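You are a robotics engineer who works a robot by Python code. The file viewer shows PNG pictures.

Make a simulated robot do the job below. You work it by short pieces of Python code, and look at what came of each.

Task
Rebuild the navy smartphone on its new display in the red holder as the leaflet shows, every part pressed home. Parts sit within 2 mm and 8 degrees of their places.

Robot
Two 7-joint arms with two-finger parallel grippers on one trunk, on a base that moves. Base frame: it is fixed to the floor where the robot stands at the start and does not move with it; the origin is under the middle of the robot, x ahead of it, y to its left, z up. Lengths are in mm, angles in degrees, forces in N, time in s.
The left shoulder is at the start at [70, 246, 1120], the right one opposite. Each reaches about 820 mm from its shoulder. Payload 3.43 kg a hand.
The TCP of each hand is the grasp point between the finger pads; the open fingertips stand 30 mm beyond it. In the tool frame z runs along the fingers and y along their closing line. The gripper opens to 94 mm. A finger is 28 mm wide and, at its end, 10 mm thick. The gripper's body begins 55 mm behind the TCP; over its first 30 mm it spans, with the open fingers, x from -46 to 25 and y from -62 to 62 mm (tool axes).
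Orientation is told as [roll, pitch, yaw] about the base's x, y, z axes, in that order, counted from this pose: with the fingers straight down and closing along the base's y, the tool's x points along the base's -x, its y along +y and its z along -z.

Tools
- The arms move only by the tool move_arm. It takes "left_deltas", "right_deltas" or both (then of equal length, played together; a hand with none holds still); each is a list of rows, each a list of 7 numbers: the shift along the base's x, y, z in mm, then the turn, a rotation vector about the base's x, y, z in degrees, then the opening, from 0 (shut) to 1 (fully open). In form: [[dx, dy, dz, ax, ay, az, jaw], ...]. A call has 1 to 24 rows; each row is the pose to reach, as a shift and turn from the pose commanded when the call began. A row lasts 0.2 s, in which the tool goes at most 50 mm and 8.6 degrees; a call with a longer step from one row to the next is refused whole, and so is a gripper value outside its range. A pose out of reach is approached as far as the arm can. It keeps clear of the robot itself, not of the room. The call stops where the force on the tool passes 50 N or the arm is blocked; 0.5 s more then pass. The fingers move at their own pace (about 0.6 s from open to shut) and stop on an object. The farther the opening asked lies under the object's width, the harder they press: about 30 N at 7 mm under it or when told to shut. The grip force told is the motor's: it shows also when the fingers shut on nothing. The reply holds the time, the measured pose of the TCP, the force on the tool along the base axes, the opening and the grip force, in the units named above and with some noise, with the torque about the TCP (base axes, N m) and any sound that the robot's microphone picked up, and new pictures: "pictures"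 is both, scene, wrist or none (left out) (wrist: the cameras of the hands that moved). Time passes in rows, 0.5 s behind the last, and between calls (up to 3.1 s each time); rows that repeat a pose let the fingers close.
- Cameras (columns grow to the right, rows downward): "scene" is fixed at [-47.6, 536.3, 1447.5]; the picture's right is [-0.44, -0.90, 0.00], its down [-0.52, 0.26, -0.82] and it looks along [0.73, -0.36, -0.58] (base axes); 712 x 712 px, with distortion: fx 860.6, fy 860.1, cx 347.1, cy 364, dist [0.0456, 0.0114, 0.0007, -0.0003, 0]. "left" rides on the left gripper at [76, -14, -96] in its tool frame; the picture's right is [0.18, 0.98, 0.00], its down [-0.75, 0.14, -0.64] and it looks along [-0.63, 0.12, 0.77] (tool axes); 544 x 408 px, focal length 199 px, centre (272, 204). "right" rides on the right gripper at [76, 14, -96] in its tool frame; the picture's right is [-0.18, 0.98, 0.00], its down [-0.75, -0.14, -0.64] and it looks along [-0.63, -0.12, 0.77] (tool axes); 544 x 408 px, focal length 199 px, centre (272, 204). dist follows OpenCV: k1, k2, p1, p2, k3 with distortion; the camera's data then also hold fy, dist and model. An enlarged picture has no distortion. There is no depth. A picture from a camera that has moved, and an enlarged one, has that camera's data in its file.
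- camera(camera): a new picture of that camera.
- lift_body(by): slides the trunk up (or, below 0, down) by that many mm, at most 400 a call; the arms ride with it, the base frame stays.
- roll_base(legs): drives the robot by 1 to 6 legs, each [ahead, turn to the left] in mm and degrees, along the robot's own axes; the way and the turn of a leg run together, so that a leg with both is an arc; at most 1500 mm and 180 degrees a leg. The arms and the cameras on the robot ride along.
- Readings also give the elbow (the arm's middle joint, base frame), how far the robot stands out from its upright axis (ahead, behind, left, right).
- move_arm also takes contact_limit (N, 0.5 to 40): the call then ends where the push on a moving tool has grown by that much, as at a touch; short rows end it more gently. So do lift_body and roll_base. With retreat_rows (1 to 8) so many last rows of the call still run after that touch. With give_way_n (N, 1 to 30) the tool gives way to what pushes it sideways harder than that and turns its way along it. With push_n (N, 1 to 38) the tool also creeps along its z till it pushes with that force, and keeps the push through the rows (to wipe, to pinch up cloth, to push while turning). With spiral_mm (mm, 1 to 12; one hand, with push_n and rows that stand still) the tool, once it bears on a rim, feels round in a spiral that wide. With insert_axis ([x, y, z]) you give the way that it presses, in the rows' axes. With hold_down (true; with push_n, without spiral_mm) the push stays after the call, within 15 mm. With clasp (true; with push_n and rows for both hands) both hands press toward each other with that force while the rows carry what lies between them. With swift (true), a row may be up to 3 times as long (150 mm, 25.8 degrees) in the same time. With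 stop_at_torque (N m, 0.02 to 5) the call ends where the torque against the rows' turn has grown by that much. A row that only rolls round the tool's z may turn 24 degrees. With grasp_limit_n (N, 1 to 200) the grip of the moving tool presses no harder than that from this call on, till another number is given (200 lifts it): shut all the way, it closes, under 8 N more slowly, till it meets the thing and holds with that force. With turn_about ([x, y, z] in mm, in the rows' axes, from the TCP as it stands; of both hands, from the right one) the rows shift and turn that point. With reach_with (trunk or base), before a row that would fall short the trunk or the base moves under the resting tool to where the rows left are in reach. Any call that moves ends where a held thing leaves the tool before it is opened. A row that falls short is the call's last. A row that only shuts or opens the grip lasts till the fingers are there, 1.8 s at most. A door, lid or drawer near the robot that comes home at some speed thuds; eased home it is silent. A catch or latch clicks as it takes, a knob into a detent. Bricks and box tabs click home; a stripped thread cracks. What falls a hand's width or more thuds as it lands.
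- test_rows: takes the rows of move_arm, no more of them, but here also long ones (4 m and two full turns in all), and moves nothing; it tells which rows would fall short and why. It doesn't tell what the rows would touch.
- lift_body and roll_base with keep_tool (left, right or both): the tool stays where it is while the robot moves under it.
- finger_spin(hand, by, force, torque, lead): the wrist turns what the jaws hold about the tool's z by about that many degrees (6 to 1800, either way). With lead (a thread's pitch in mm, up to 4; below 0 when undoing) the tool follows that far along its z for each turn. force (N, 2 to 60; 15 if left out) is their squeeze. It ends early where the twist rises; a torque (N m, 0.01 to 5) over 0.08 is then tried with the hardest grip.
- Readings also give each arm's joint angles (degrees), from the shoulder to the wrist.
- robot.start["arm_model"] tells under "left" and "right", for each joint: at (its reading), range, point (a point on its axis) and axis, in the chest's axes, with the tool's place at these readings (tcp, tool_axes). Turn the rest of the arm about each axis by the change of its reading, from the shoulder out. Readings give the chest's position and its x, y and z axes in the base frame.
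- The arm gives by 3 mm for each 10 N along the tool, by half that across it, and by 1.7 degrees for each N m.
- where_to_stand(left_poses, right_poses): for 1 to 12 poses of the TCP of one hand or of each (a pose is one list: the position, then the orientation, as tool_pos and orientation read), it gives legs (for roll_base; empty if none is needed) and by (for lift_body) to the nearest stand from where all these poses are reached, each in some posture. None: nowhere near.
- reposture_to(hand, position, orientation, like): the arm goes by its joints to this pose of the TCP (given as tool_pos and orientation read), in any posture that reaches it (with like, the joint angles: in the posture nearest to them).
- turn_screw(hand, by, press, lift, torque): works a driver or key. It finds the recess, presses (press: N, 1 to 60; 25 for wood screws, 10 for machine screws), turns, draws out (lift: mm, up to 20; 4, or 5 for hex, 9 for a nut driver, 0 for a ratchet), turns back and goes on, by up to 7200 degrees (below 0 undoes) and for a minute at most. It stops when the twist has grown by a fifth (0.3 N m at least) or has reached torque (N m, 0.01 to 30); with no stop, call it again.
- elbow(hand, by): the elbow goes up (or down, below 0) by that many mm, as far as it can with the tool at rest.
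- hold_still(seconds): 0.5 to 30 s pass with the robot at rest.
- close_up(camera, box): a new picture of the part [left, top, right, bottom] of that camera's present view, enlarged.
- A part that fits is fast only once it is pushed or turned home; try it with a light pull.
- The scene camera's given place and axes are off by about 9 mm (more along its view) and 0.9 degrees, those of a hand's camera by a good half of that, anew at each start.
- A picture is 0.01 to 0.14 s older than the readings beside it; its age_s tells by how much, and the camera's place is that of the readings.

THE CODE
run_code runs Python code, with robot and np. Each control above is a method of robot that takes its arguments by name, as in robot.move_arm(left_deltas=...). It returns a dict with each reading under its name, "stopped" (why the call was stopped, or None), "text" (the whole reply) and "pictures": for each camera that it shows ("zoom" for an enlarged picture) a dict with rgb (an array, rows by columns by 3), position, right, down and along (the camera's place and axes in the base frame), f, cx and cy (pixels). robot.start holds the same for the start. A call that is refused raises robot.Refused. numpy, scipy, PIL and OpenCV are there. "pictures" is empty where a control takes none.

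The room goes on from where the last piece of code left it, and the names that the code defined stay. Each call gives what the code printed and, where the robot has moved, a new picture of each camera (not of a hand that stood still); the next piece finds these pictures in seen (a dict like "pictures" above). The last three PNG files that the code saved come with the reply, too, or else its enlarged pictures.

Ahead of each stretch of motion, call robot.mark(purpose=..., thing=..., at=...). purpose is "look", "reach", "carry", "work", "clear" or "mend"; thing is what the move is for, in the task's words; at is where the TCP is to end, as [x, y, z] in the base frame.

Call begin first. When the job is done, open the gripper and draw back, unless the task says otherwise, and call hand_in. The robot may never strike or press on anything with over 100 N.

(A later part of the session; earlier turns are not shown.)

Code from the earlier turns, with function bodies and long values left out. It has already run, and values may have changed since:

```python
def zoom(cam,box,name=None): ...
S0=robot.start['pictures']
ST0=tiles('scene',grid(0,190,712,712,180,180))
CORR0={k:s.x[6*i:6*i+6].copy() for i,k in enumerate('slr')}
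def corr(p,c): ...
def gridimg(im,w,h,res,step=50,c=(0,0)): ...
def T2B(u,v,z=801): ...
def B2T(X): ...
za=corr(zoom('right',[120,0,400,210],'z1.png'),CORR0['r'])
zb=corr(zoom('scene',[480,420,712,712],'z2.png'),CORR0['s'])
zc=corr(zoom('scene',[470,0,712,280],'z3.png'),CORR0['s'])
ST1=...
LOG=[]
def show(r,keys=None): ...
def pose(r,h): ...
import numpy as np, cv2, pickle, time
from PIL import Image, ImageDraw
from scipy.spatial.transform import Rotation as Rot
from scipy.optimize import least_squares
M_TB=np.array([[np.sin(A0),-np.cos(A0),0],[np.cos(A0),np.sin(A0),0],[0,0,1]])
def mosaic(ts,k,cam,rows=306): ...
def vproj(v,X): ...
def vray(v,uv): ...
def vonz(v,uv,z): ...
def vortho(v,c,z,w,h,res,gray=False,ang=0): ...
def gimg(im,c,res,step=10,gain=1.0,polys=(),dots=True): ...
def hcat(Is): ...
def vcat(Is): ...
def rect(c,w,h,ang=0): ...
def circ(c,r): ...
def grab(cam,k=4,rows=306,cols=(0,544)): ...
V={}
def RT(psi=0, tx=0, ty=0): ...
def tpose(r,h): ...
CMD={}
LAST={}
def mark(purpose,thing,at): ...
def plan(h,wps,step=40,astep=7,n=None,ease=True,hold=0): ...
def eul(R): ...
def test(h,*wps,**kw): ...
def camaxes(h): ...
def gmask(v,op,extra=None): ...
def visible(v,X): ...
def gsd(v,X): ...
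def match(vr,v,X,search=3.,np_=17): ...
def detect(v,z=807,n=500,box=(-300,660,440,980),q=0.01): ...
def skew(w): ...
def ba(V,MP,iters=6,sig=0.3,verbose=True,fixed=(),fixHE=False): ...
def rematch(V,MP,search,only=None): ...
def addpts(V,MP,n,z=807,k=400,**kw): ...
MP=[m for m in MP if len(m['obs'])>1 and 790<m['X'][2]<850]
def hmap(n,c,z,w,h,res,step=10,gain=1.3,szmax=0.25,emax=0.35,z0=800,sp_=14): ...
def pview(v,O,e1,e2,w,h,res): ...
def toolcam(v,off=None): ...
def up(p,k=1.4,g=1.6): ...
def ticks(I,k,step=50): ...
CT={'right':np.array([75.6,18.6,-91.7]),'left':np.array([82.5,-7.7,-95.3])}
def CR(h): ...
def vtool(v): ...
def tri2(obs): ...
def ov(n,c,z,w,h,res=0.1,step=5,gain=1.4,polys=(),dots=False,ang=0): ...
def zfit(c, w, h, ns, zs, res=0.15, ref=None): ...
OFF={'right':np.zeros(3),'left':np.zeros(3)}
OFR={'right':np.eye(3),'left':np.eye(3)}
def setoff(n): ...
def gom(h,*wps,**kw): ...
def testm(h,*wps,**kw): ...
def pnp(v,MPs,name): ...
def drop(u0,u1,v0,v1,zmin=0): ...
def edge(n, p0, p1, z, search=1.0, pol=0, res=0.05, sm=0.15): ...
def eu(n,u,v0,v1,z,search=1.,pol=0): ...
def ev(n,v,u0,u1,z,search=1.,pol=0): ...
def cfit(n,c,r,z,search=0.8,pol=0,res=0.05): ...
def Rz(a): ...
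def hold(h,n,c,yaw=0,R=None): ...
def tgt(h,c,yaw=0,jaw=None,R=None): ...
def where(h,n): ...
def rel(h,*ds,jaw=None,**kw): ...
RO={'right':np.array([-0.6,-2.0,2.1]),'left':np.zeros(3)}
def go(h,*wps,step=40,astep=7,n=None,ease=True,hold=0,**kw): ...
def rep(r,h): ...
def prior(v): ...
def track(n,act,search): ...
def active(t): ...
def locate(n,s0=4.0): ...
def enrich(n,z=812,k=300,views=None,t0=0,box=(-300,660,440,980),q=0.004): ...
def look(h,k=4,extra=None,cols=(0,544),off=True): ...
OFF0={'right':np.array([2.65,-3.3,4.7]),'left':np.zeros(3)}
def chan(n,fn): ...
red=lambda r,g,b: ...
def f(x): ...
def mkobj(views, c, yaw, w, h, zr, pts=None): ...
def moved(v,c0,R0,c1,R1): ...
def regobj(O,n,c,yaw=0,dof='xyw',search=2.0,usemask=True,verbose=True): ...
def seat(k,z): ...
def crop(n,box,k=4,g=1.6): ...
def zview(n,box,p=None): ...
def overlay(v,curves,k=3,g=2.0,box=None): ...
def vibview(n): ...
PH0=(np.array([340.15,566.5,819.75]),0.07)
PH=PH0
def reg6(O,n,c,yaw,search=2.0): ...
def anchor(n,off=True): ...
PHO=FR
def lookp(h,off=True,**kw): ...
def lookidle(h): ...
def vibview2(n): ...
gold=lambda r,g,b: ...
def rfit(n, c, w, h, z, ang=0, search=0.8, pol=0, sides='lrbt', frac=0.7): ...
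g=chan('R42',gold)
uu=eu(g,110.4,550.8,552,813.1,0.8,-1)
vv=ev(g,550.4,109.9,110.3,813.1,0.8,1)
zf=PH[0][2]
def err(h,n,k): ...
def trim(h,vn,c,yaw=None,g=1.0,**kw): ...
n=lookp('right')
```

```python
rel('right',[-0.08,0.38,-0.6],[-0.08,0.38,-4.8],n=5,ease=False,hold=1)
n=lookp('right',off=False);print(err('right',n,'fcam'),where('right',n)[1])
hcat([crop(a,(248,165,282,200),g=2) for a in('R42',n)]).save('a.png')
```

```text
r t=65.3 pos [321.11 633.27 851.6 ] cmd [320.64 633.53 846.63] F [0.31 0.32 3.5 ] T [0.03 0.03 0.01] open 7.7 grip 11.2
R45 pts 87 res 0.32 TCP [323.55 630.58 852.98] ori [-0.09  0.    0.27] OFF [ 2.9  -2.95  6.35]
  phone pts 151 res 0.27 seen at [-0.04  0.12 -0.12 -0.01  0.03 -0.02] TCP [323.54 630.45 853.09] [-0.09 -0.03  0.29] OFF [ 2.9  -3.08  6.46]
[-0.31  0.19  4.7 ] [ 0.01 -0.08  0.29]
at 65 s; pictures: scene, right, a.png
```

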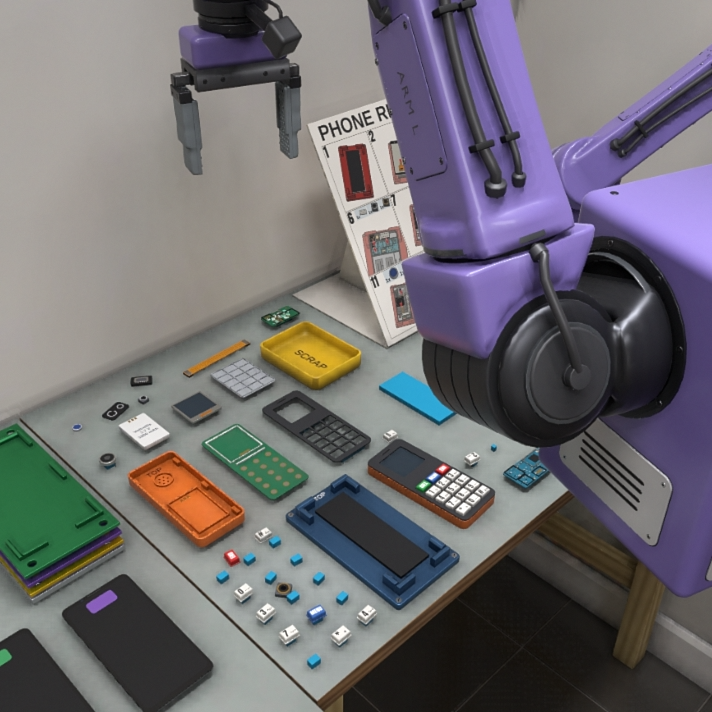

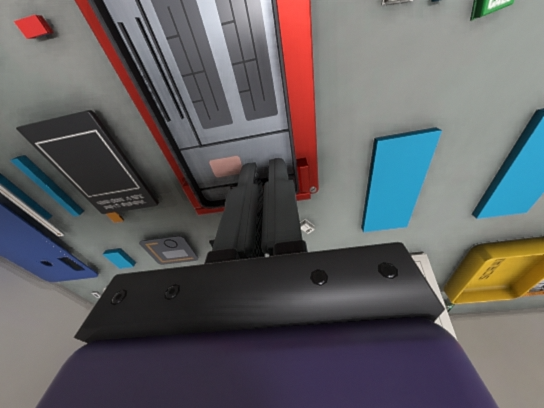

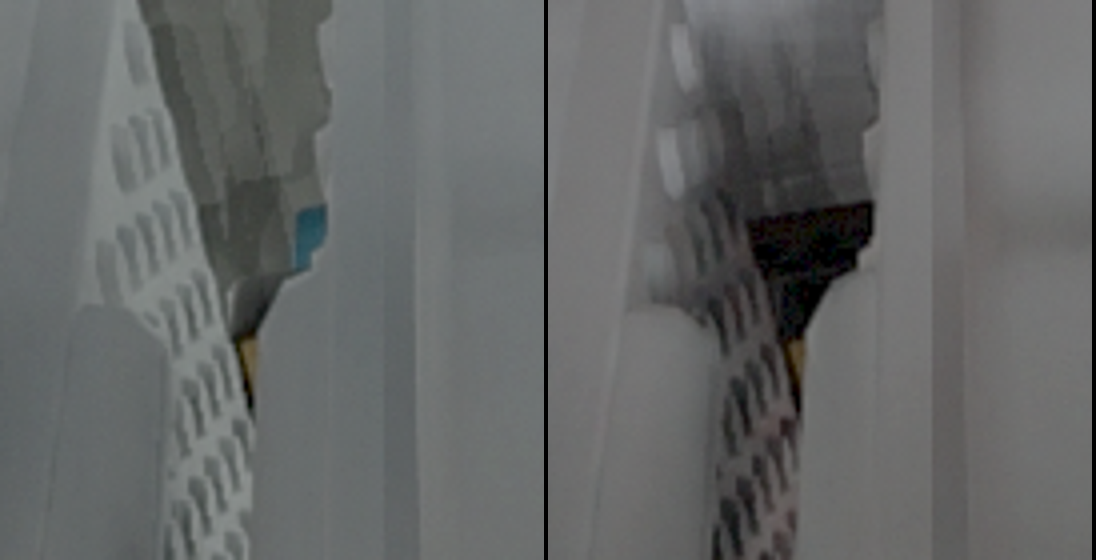

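```python
mark('work','front camera',tgt('right',seat('fcam',zf+4.6))[0])
rel('right',[0,0,-2.6],n=3,ease=False,hold=1)
n=lookp('right',off=False);print(err('right',n,'fcam'),where('right',n)[1])
hcat([crop(a,(248,165,282,200),g=2) for a in('R42',n)]).save('a.png')
```

```text
r t=66.2 pos [321.23 633.33 851.3 ] cmd [320.64 633.53 844.03] F [ 1.84 -0.81  8.4 ] T [ 0.06 -0.06  0.03] open 7.7 grip 10.9
R46 pts 86 res 0.34 TCP [323.58 630.71 852.62] ori [ 0.03 -0.05  0.26] OFF [ 2.94 -2.81  8.59]
  phone pts 151 res 0.29 seen at [-0.06  0.13 -0.11 -0.01  0.02 -0.01] TCP [323.62 630.58 852.73] [ 0.04 -0.07  0.27] OFF [ 2.98 -2.95  8.7 ]
[-0.21  0.38  4.36] [ 0.14 -0.12  0.27]
at 66 s; pictures: scene, a.png
```

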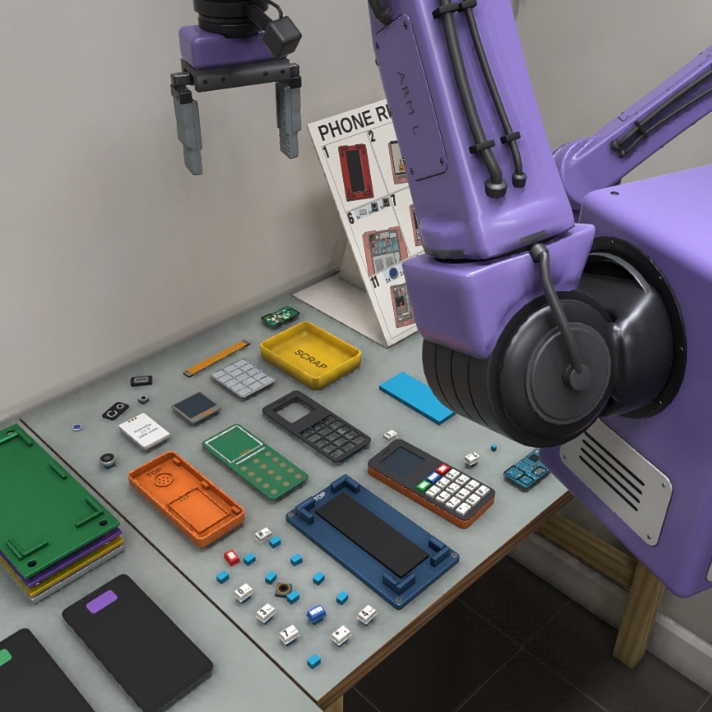

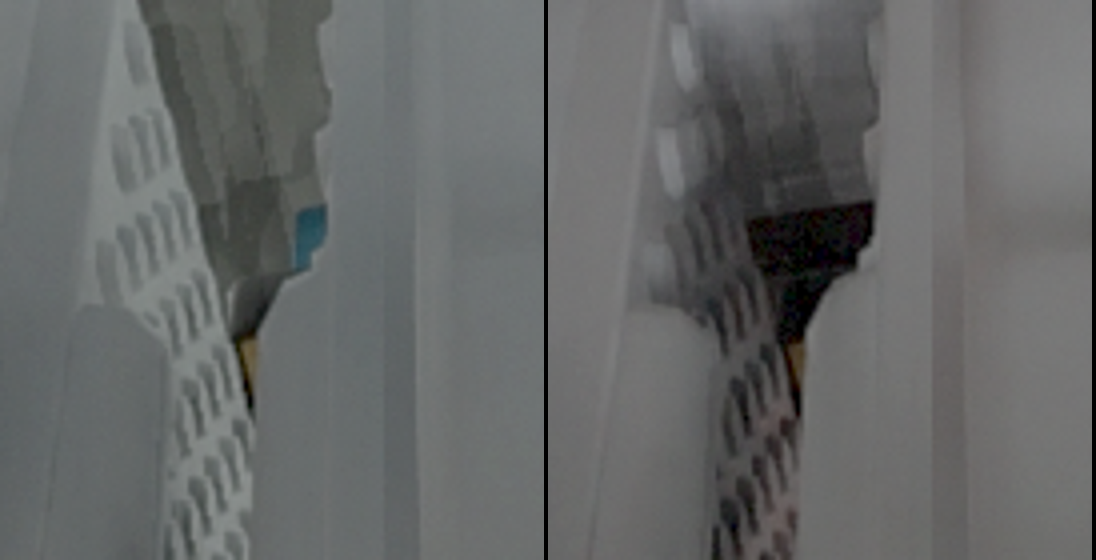

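```python
rel('right',[0,0,5.4],n=3,ease=False,hold=1)
n=look('right',off=False);q=reg6(PHO,n,*PH0);print(q[4],where('right',n)[0]-seat('fcam',zf))
hcat([crop(a,(248,165,282,200),g=2) for a in('R46',n)]).save('a.png')
```

```text
r t=67.2 pos [319.16 631.8  852.7 ] cmd [320.64 633.53 849.43] F [-0.53 -0.35  0.1 ] T [ 0.   -0.03 -0.02] open 7.7 grip 10.7
R47 pts 90 res 0.32 TCP [322.76 630.07 854.49] ori [-0.14 -0.01  0.28] OFF [ 2.11 -3.46  5.06]
[340.06 566.45 819.73   0.04   0.02   0.07] [-1.1  -0.21  6.09]
at 67 s; pictures: scene, a.png
```

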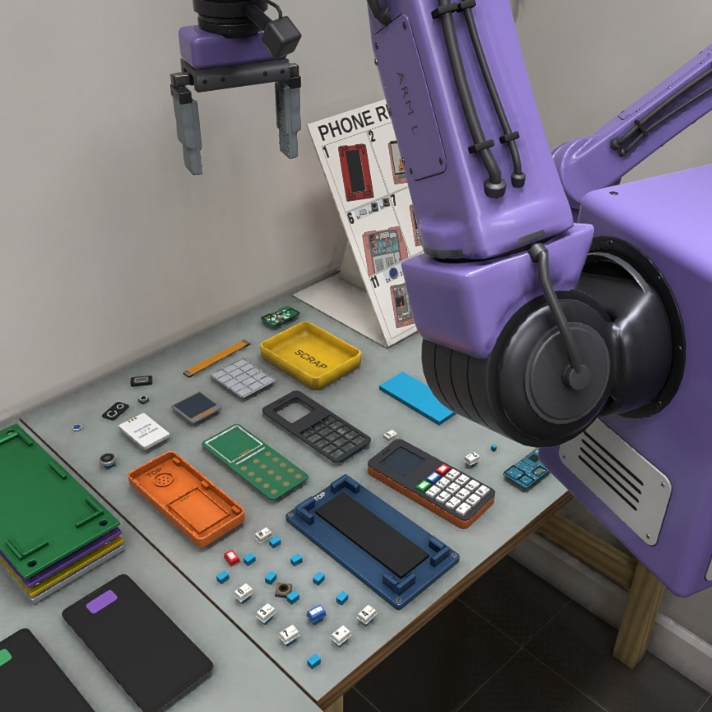

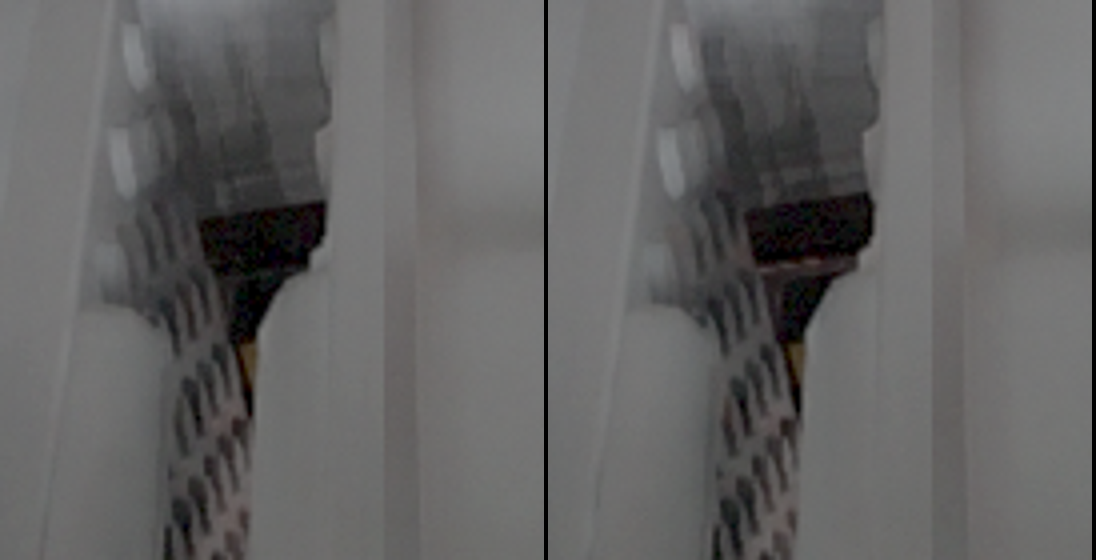

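```python
rel('right',[0.45,0.1,0],[0.45,0.1,-2.4],n=3,ease=False)
n=lookp('right',off=False);print(err('right',n,'fcam'))
if err('right',n,'fcam')[2]<4.9:
    go('right',(CMD['right']['p']+[0,0,0.5],None,17),n=1,ease=False)
    n=lookp('right',off=False);s=seat('fcam',zf)
    print(rfit(chan(n,gold),s,7.1,7.1,zf+4.8,0,1.0,1,sides='rb',frac=0.4),s)
    ov(n,s,zf+4.8,30,30,0.04,step=2,gain=2,polys=[(rect(s,7.1,7.1),(0,255,0))]).save('a.png')
```

```text
r t=68.0 pos [319.75 633.29 850.8 ] cmd [321.09 633.63 847.03] F [-0.19  0.38  0.3 ] T [ 0.02 -0.01 -0.06] open 7.7 grip 10.9
R48 pts 86 res 0.33 TCP [323.5  630.87 852.84] ori [-0.17  0.01  0.26] OFF [ 2.41 -2.75  5.81]
  phone pts 151 res 0.30 seen at [-0.1  -0.04 -0.02 -0.02  0.04 -0.  ] TCP [323.57 630.9  852.87] [-0.15 -0.03  0.26] OFF [ 2.48 -2.73  5.84]
[-0.28  0.61  4.47]
r t=68.6 pos [319.75 633.29 850.7 ] cmd [321.09 633.63 847.53] F [0.02 1.36 0.9 ] T [-0.01 -0.02 -0.05] open 17.0 grip 0.0
R49 pts 86 res 0.36 TCP [323.49 630.88 852.8 ] ori [-0.17 -0.    0.25] OFF [ 2.4  -2.75  5.27]
  phone pts 151 res 0.30 seen at [ 0.03 -0.03 -0.01  0.01  0.07 -0.04] TCP [323.37 630.9  852.78] [-0.18 -0.07  0.29] OFF [ 2.28 -2.72  5.25]
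[324.38 639.44   7.1    7.1   -0.42] [324.16 639.93 819.75]
at 69 s; pictures: scene, right, a.png
```

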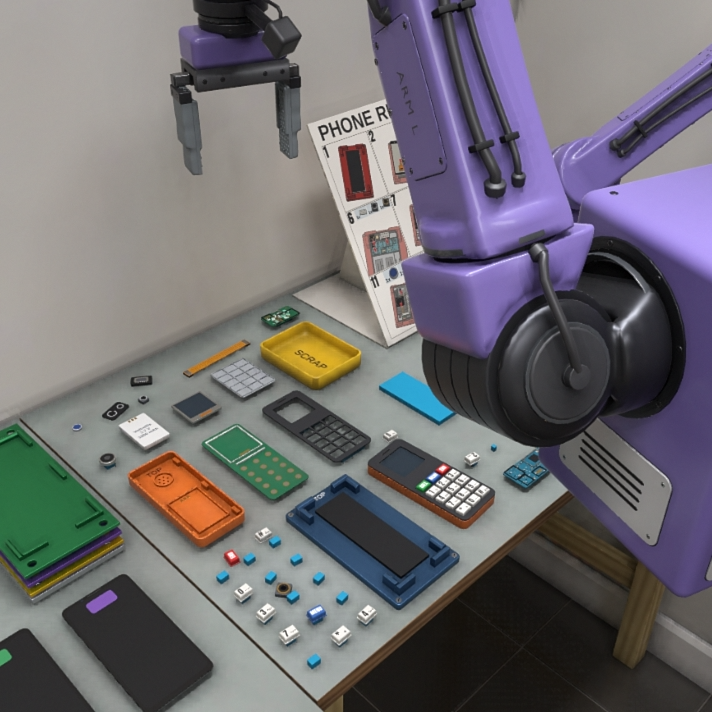

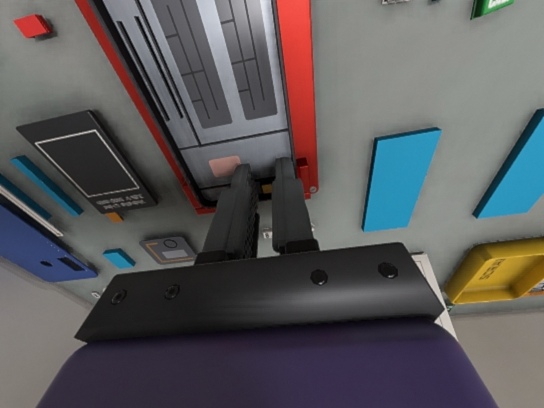

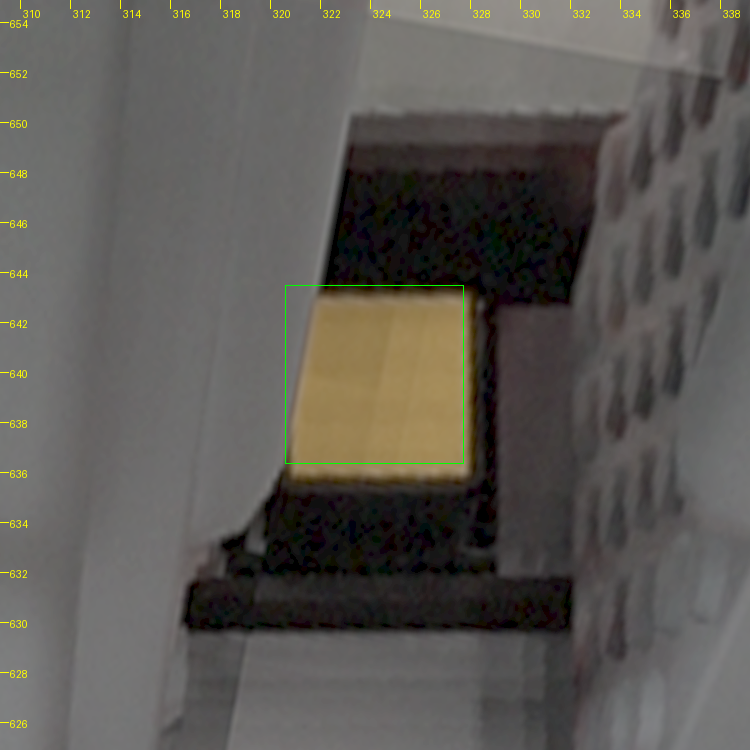

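```python
go('right',(CMD['right']['p']+[0.3,-0.6,4.8],None,None),n=1,ease=False)
go('right',(None,None,0),n=1,ease=False)
rel('right',[0,0,-7.5],n=5,ease=False,hold=1)
n=lookp('right',off=False);print(vtool(V[n])[0][2]-zf)
Image.new('RGB',(8,8)).save('a.png')
```

```text
r t=69.3 pos [321.84 632.29 853.8 ] cmd [321.39 633.03 852.33] F [ 0.09  0.29 -0.4 ] T [-0.01  0.01  0.02] open 17.0 grip 0.1
r t=70.3 pos [321.46 632.42 853.8 ] cmd [321.39 633.03 852.33] F [-0.51  0.69  0.4 ] T [-0.01  0.01 -0.02] open 0.1 grip 11.3
r t=71.6 pos [321.37 631.81 852.5 ] cmd [321.39 633.03 844.83] F [ 1.16  0.99 10.  ] T [ 0.1  -0.02  0.01] open 0.1 grip 11.0
R50 pts 89 res 0.32 TCP [323.95 630.32 854.49] ori [0.13 0.01 0.24] OFF [ 2.56 -2.71  9.66]
  phone pts 151 res 0.27 seen at [ 0.05 -0.03 -0.12  0.    0.02 -0.03] TCP [323.86 630.34 854.6 ] [ 0.13 -0.    0.27] OFF [ 2.47 -2.69  9.77]
34.84902601846886
at 72 s; pictures: scene, right, a.png
```

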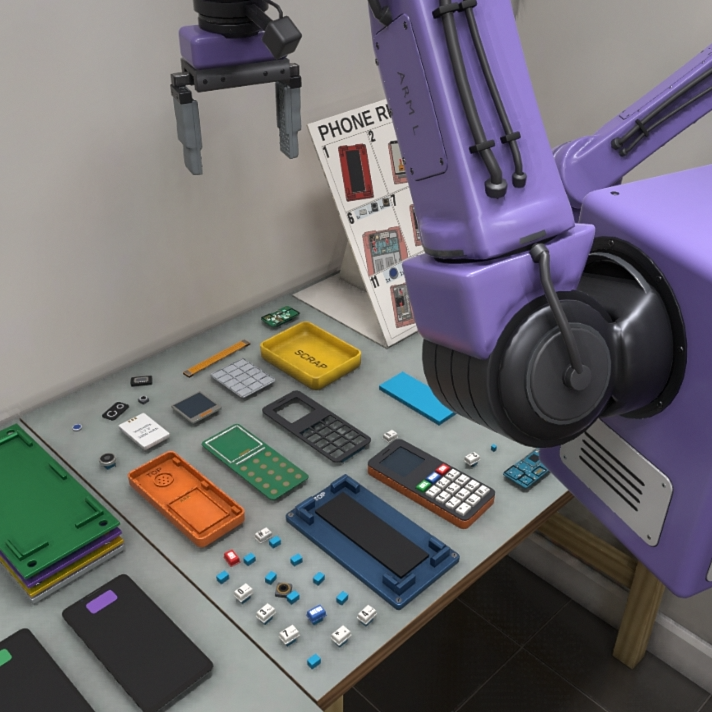

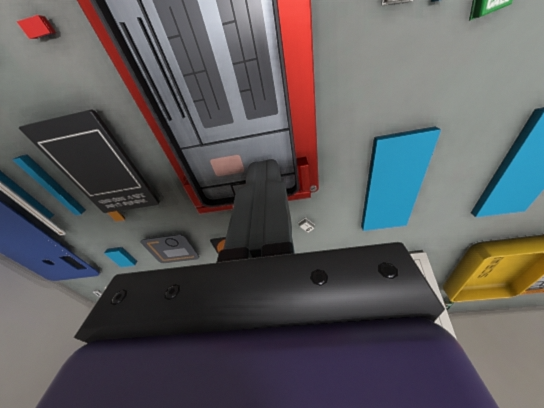

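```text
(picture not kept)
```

```python
def smosaic(ts,k=3):
    f=860.6*k;cx,cy=347.1*k,364*k;W=H=712*k
    out=np.zeros((H,W,3),np.uint8);best=np.full((H,W),-1.,np.float32)
    for p in ts:
        s=p['f']/f;hh,ww=p['rgb'].shape[:2];src=cv2.GaussianBlur(p['rgb'],(0,0),0.4*s) if s>1.3 else p['rgb']
        x0=max(0,int(np.floor(cx-p['cx']/s)));x1=min(W,int(np.ceil(cx+(ww-p['cx'])/s)));y0=max(0,int(np.floor(cy-p['cy']/s)));y1=min(H,int(np.ceil(cy+(hh-p['cy'])/s)))
        X,Y=np.meshgrid(((np.arange(x0,x1)+.5-cx)*s+p['cx']-.5).astype(np.float32),((np.arange(y0,y1)+.5-cy)*s+p['cy']-.5).astype(np.float32))
        m=np.minimum(np.minimum(X,ww-1-X),np.minimum(Y,hh-1-Y));im=cv2.remap(src,X,Y,cv2.INTER_CUBIC)
        kk=m>best[y0:y1,x0:x1];out[y0:y1,x0:x1][kk]=im[kk];best[y0:y1,x0:x1][kk]=m[kk]
    p=corr(S0['scene'],CORR0['s']);R=M_TB@np.stack([p['right'],p['down'],p['along']],1);U,_,Vt=np.linalg.svd(R);R=U@Vt;o=M_TB@p['position']
    return dict(img=out,f=f,cx=cx,cy=cy,po=o,pR=R,o=o,R=R,cam='scene',mask=(out.max(2)>0).astype(np.uint8),t=0)
SV=smosaic(ST0+[zoom('scene',[0,0,1,1])][:0] if False else ST0)
V['S0']=SV;act=[m for m in MP if m.get('sz',9)<0.4 and m.get('e',9)<0.5 and m.get('t0',0)==0]
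def pnps(n):
    v=V[n];g=[m for m in act if n in m['obs']];X=np.array([m['X'] for m in g]);uv=np.array([m['obs'][n] for m in g]);o0,R0=v['po'],v['pR']
    f=lambda x:(vproj(dict(v,o=o0+x[:3],R=R0@Rot.from_rotvec(x[3:]/1000).as_matrix()),X)-uv).ravel()
    s=least_squares(f,np.zeros(6),loss='cauchy',f_scale=0.6);v['o']=o0+s.x[:3];v['R']=R0@Rot.from_rotvec(s.x[3:]/1000).as_matrix();print(len(g),np.median(abs(s.fun)),s.x)
track('S0',act,6);pnps('S0');track('S0',act,1);pnps('S0')
for m in MP: m['obs'].pop('S0',None)
del V['S0']
def sview(p): return dict(img=p['rgb'],f=p['f'],cx=p['cx'],cy=p['cy'],o=SV['o'],R=SV['R'])
# wall lines
def hit(v,uv,axis,val):
    d=vray(v,uv)[0];return v['o']+d*(val-v['o'][axis])/d[axis]
sb=sview(zb);scn=sview(zc);ra=dict(V['R0'],img=za['rgb'],f=za['f'],cx=za['cx'],cy=za['cy'])
for U in(650,655,660,665): print(U,'scene skirt top',hit(sb,(712,553),0,U),hit(sb,(578,466),0,U),'right',hit(ra,(46,0),0,U),hit(ra,(226,254),0,U))
hcat([Image.fromarray(za['rgb']).crop((0,0,300,300)).resize((900,900),Image.BICUBIC),Image.fromarray(zb['rgb']).crop((500,400,712,712)).resize((636,936),Image.BICUBIC)]).save('a.png')
gs=sview(zoom('scene',[150,0,330,190],'b.png'));print(vtool(V['L3']))
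```

```text
656 0.07827180926869914 [-1.75  1.74 -3.47  3.07 -0.03  2.79]
667 0.07251308584216076 [-1.77  1.74 -3.48  3.08 -0.02  2.79]
650 scene skirt top [650.   391.35 111.14] [650.   501.94 112.13] right [650.   -19.13 166.05] [650.   516.47 112.85]
655 scene skirt top [655.   392.44 105.51] [655.  503.5 106.5] right [655.   -23.55 151.57] [655.   519.97  97.59]
660 scene skirt top [660.   393.53  99.88] [660.   505.06 100.87] right [660.   -27.98 137.09] [660.   523.47  82.32]
665 scene skirt top [665.   394.61  94.25] [665.   506.61  95.25] right [665.   -32.4  122.61] [665.   526.96  67.06]
(array([  -8.76,  828.84, 1124.34]), array([[-0.31, -0.95, -0.  ],
       [-0.95,  0.31, -0.  ],
       [ 0.  ,  0.  , -1.  ]]))
at 72 s; pictures: a.png, b.png
```

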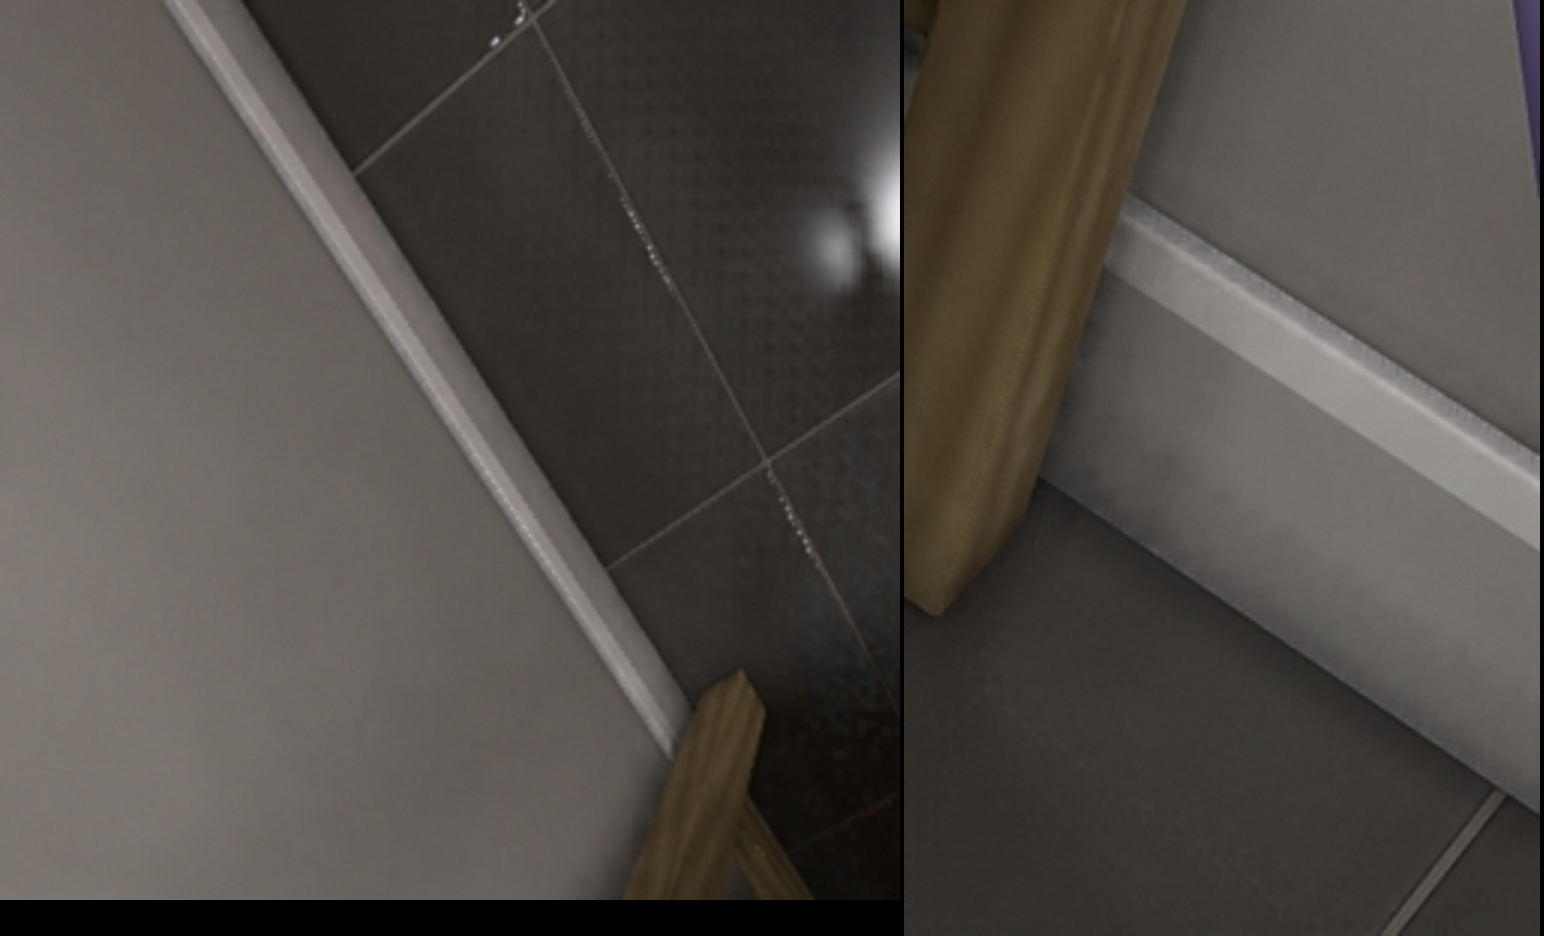

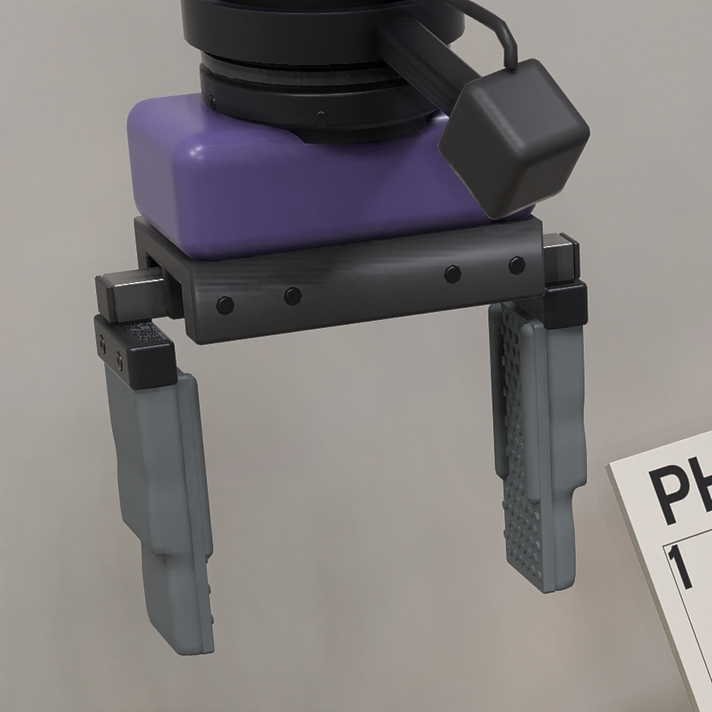

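```python
for U in(654,656,658,660): print(U,'scene',hit(sb,(712,552),0,U)[2].round(1),hit(sb,(575.3,463.5),0,U)[2].round(1),'right',hit(ra,(54.7,0),0,U)[2].round(1),hit(ra,(224,252),0,U)[2].round(1))
pL,RL=vtool(V['L3'])
def boxpts(b): return np.array([[x,y,z] for x in b[0] for y in b[1] for z in b[2]],float)
EDG=[(0,1),(2,3),(4,5),(6,7),(0,2),(1,3),(4,6),(5,7),(0,4),(1,5),(2,6),(3,7)]
def drawboxes(v,p,R,boxes,k=2,g=1.3):
    I=overlay(v,[],k,g);d=ImageDraw.Draw(I)
    for b,col in boxes:
        P=b if isinstance(b,np.ndarray) else boxpts(b);q=vproj(v,p+P@R.T)*k
        for i,j in EDG: d.line([tuple(q[i]),tuple(q[j])],fill=col)
    return I
def cambox(h,s=(14,14,14),back=14):
    return CT[h]+(boxpts([(-s[0],s[0]),(-s[1],s[1]),(-2*back,0)]))@CR(h).T
B=[(((-14,14),(47,57),(5,30)),(0,255,0)),(((-14,14),(-57,-47),(5,30)),(0,255,0)),(((-25,25),(-51,51),(-80,-55)),(255,255,0)),(((-46,25),(-62,62),(-85,-55)),(255,0,0)),(cambox('left'),(0,255,255))]
drawboxes(gs,pL,RL,B).save('a.png')
```

```text
654 scene 107.6 108.4 right 113.2 105.4
656 scene 105.3 106.1 right 107.2 99.4
658 scene 103.1 103.9 right 101.1 93.3
660 scene 100.8 101.6 right 95.1 87.2
at 72 s; pictures: a.png
```

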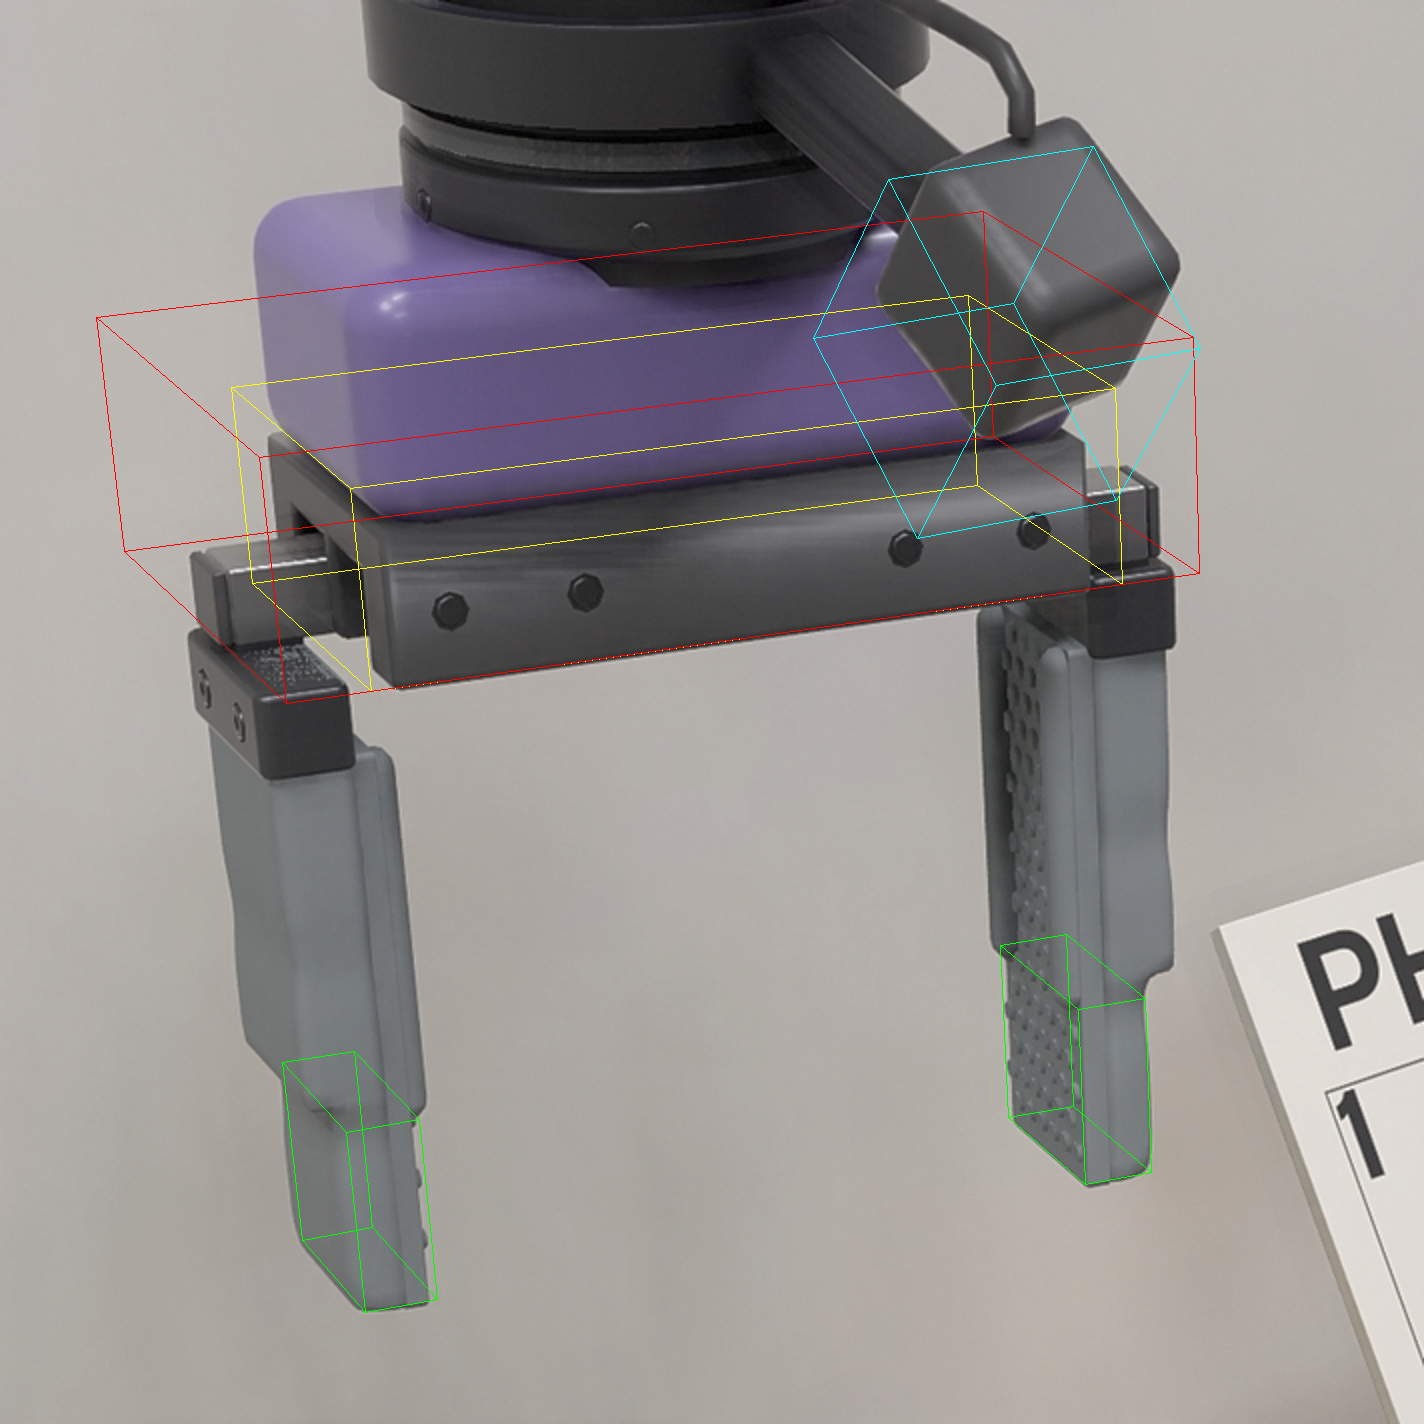

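```python
SV1=smosaic(ST1,5);SV1['o'],SV1['R']=SV['o'],SV['R'];V['S']=SV1
vcat([ov(n,(-95,912),805,290,75,0.2) for n in('L2','L1','S')]).save('a.png')
hcat([ov(n,(612,790),804.5,70,70,0.14,polys=[]) for n in('R1','R2','S')]).save('b.png')
hcat([ov(n,(-195,562),806,60,60,0.1) for n in('L0','S')]).save('c.png');del V['S']
```

```text
at 72 s; pictures: a.png, b.png, c.png
```

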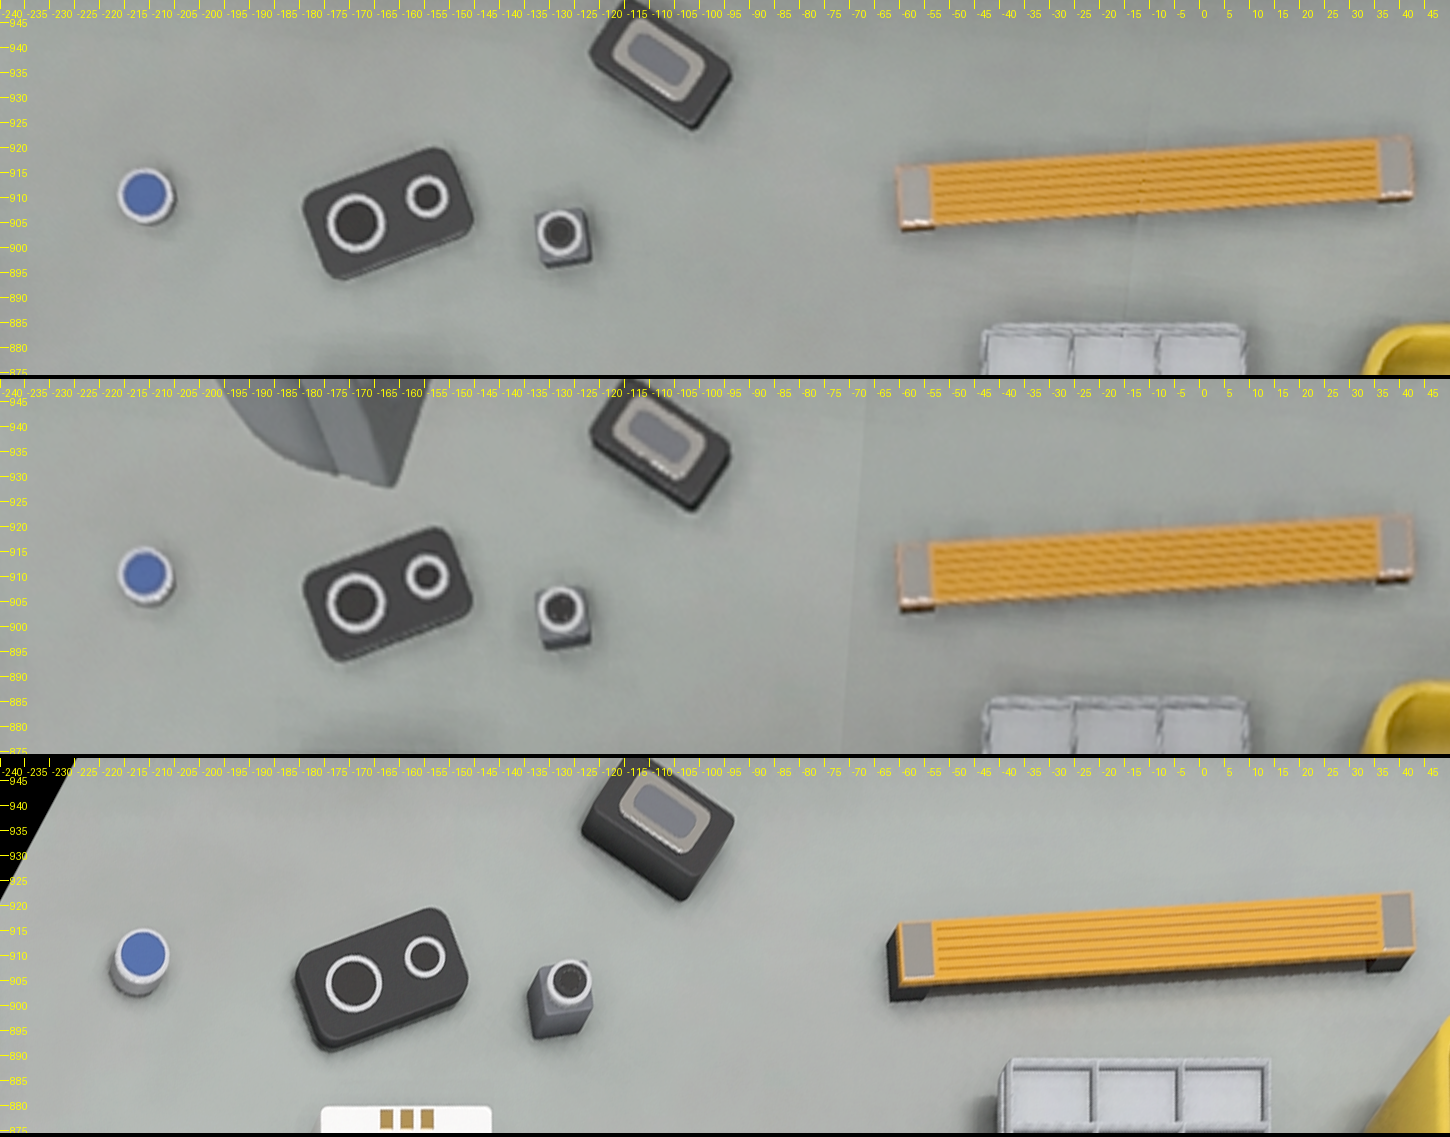

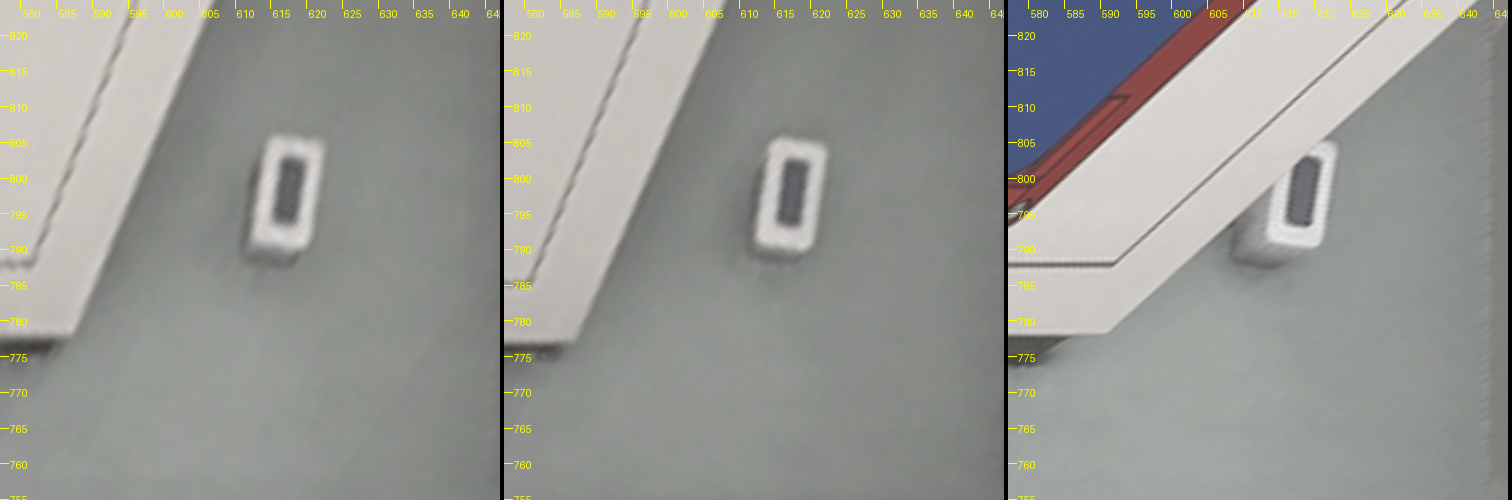

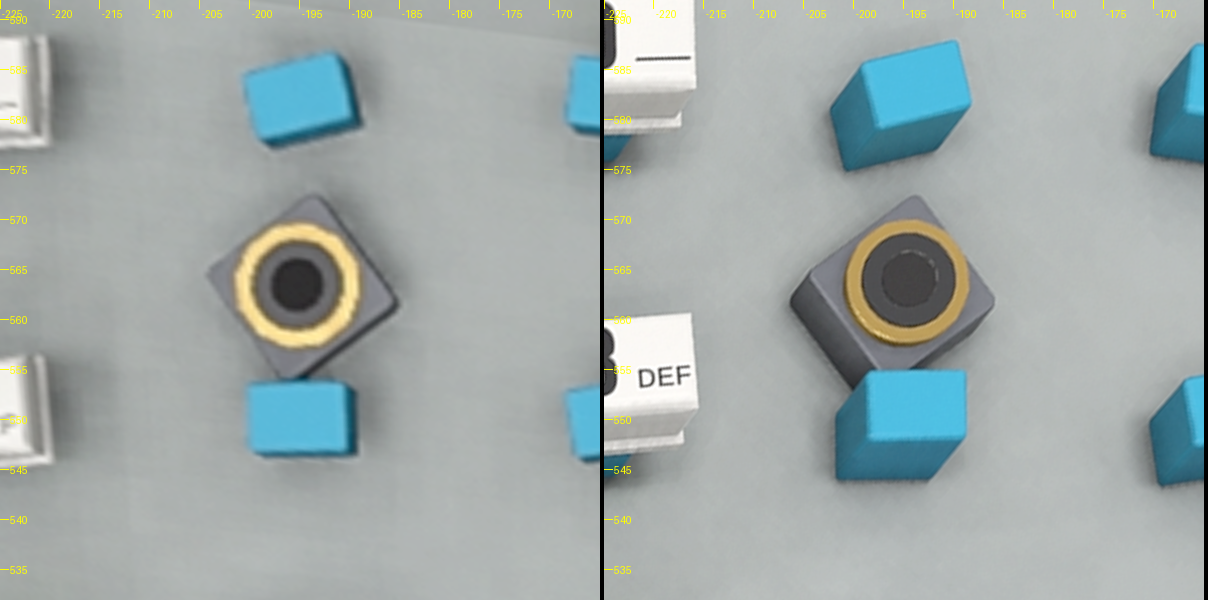

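```python
def tomap(h,wps):
    W=[]
    for w in wps:
        w=list(w)+[None]*(3-len(w));W.append((None if w[0] is None else np.array(w[0],float)-OFF[h],None if w[1] is None else OFR[h].T@w[1],w[2]))
    return W
def go2(WL,WR,test_=False,step=40,astep=7.5,**kw):
    WL,WR=tomap('left',WL),tomap('right',WR)
    N=max(len(plan('left',WL,step,astep)[0]),len(plan('right',WR,step,astep)[0]))
    while True:
        a,ea=plan('left',WL,step,astep,n=N);b,eb=plan('right',WR,step,astep,n=N)
        if max(np.linalg.norm(np.diff(np.vstack([np.zeros(7),x])[:,:3],axis=0),axis=1).max() for x in(a,b))<49: break
        N+=1
    if test_: print(N,robot.test_rows(left_deltas=a,right_deltas=b)['text']);return
    r=robot.move_arm(left_deltas=a,right_deltas=b,**kw);LOG.append(r);LAST['left']=LAST['right']=r
    CMD['left'],CMD['right']=ea,eb;rep(r,'left');rep(r,'right');return r
OFF['right']=np.array([2.8,-2.9,4.7]);OFR['right']=np.eye(3)
setoff('L3');OFF0['left']=OFF['left'].copy();RO['left']=tpose(LOG[-1],'left')[0]-CMD['left']['p'];print(OFF['left'],RO['left'])
WL=[([-115,870,905],RT(-83),30)]
WR=[([326,630,880],RT(0),10),([440,660,905],RT(-45),24),([570,700,900],RT(-95),24)]
go2(WL,WR,test_=True)
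testm('right',*WR,([606,790,850],RT(-97)),([607,799,832.8],RT(-97)),astep=8)
```

```text
[ 2.72 -4.39  4.64] [-2.53 -4.54  2.8 ]
16 every row is in reach
19 right hand would fall short: row 19 (row 19: the arm is stretched; short by 5.0 mm and 0.0 degrees; the last pose is in reach with the trunk moved by -50.0 mm; with reach_with the robot looks for a place from which the rows are in reach)
at 72 s; pictures: scene
```

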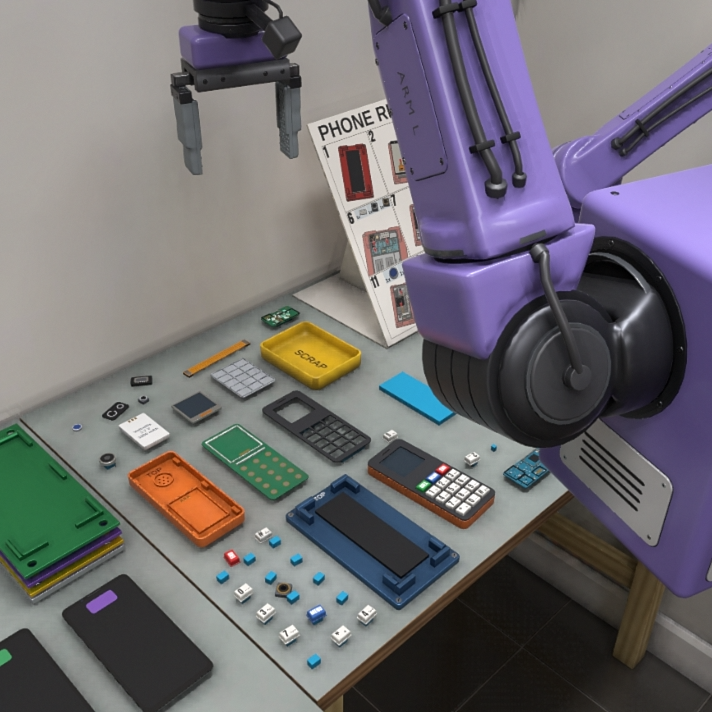

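```python
def lift(by):
    r=robot.lift_body(by=by);LOG.append(r)
    for h in CMD: CMD[h]['p']=CMD[h]['p']+[0,0,by];LAST[h]=r;rep(r,h)
    print(r['chest position'])
mark('reach','earpiece',[607,799,832.8])
WL=[([-115,870,1000],RT(-83),30)]
WR=[([326,630,885],RT(0),10),([440,660,945],RT(-45),24),([560,705,980],RT(-97),24)]
go2(WL,WR)
lift(-80)
nr=look('right');nl=look('left');show(LOG[-1],['joint','elbow'])
gs=sview(zoom('scene',[40,40,330,350],'b.png'))
ov(nr,(590,760),804.5,160,130,0.14).save('a.png')
```

```text
l t=75.4 pos [-119.07  871.66  997.2 ] cmd [-117.72  874.39  995.36] F [0.03 0.41 0.2 ] T [-0.01  0.   -0.02] open 30.1 grip 0.1
r t=75.4 pos [556.66 706.15 979.  ] cmd [557.2 707.9 975.3] F [-0.54  0.28  0.2 ] T [ 0.01  0.03 -0.01] open 24.0 grip 0.2
l t=76.9 pos [-118.5   871.16  919.6 ] cmd [-117.72  874.39  915.36] F [-0.77  0.88 -0.7 ] T [-0.05 -0.   -0.03] open 30.1 grip 0.0
r t=76.9 pos [557.8  705.14 900.5 ] cmd [557.2 707.9 895.3] F [-0.41  0.34 -1.  ] T [-0.   -0.04 -0.04] open 24.0 grip 0.1
[259.5, -0.7, 1041.5]
R51 pts 81 res 0.34 TCP [559.96 703.69 901.36] ori [ -0.24   0.35 -96.85] OFF [ 2.76 -4.21  6.06]
L4 pts 38 res 0.28 TCP [-115.13  870.86  921.54] ori [ -0.06  -0.07 -83.07] OFF [ 2.59 -3.54  6.18]
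{'stopped': None, 'left_joint angles': [148.8, 32.0, 6.8, 89.1, -14.0, -74.5, -38.5], 'left_elbow': [484.5, 398.5, 1237.1], 'right_joint angles': [135.4, 27.4, 20.1, 79.4, -15.6, -76.6, 114.2], 'right_elbow': [534.0, -372.1, 1207.1]}
at 77 s; pictures: scene, right, left, b.png, a.png
```

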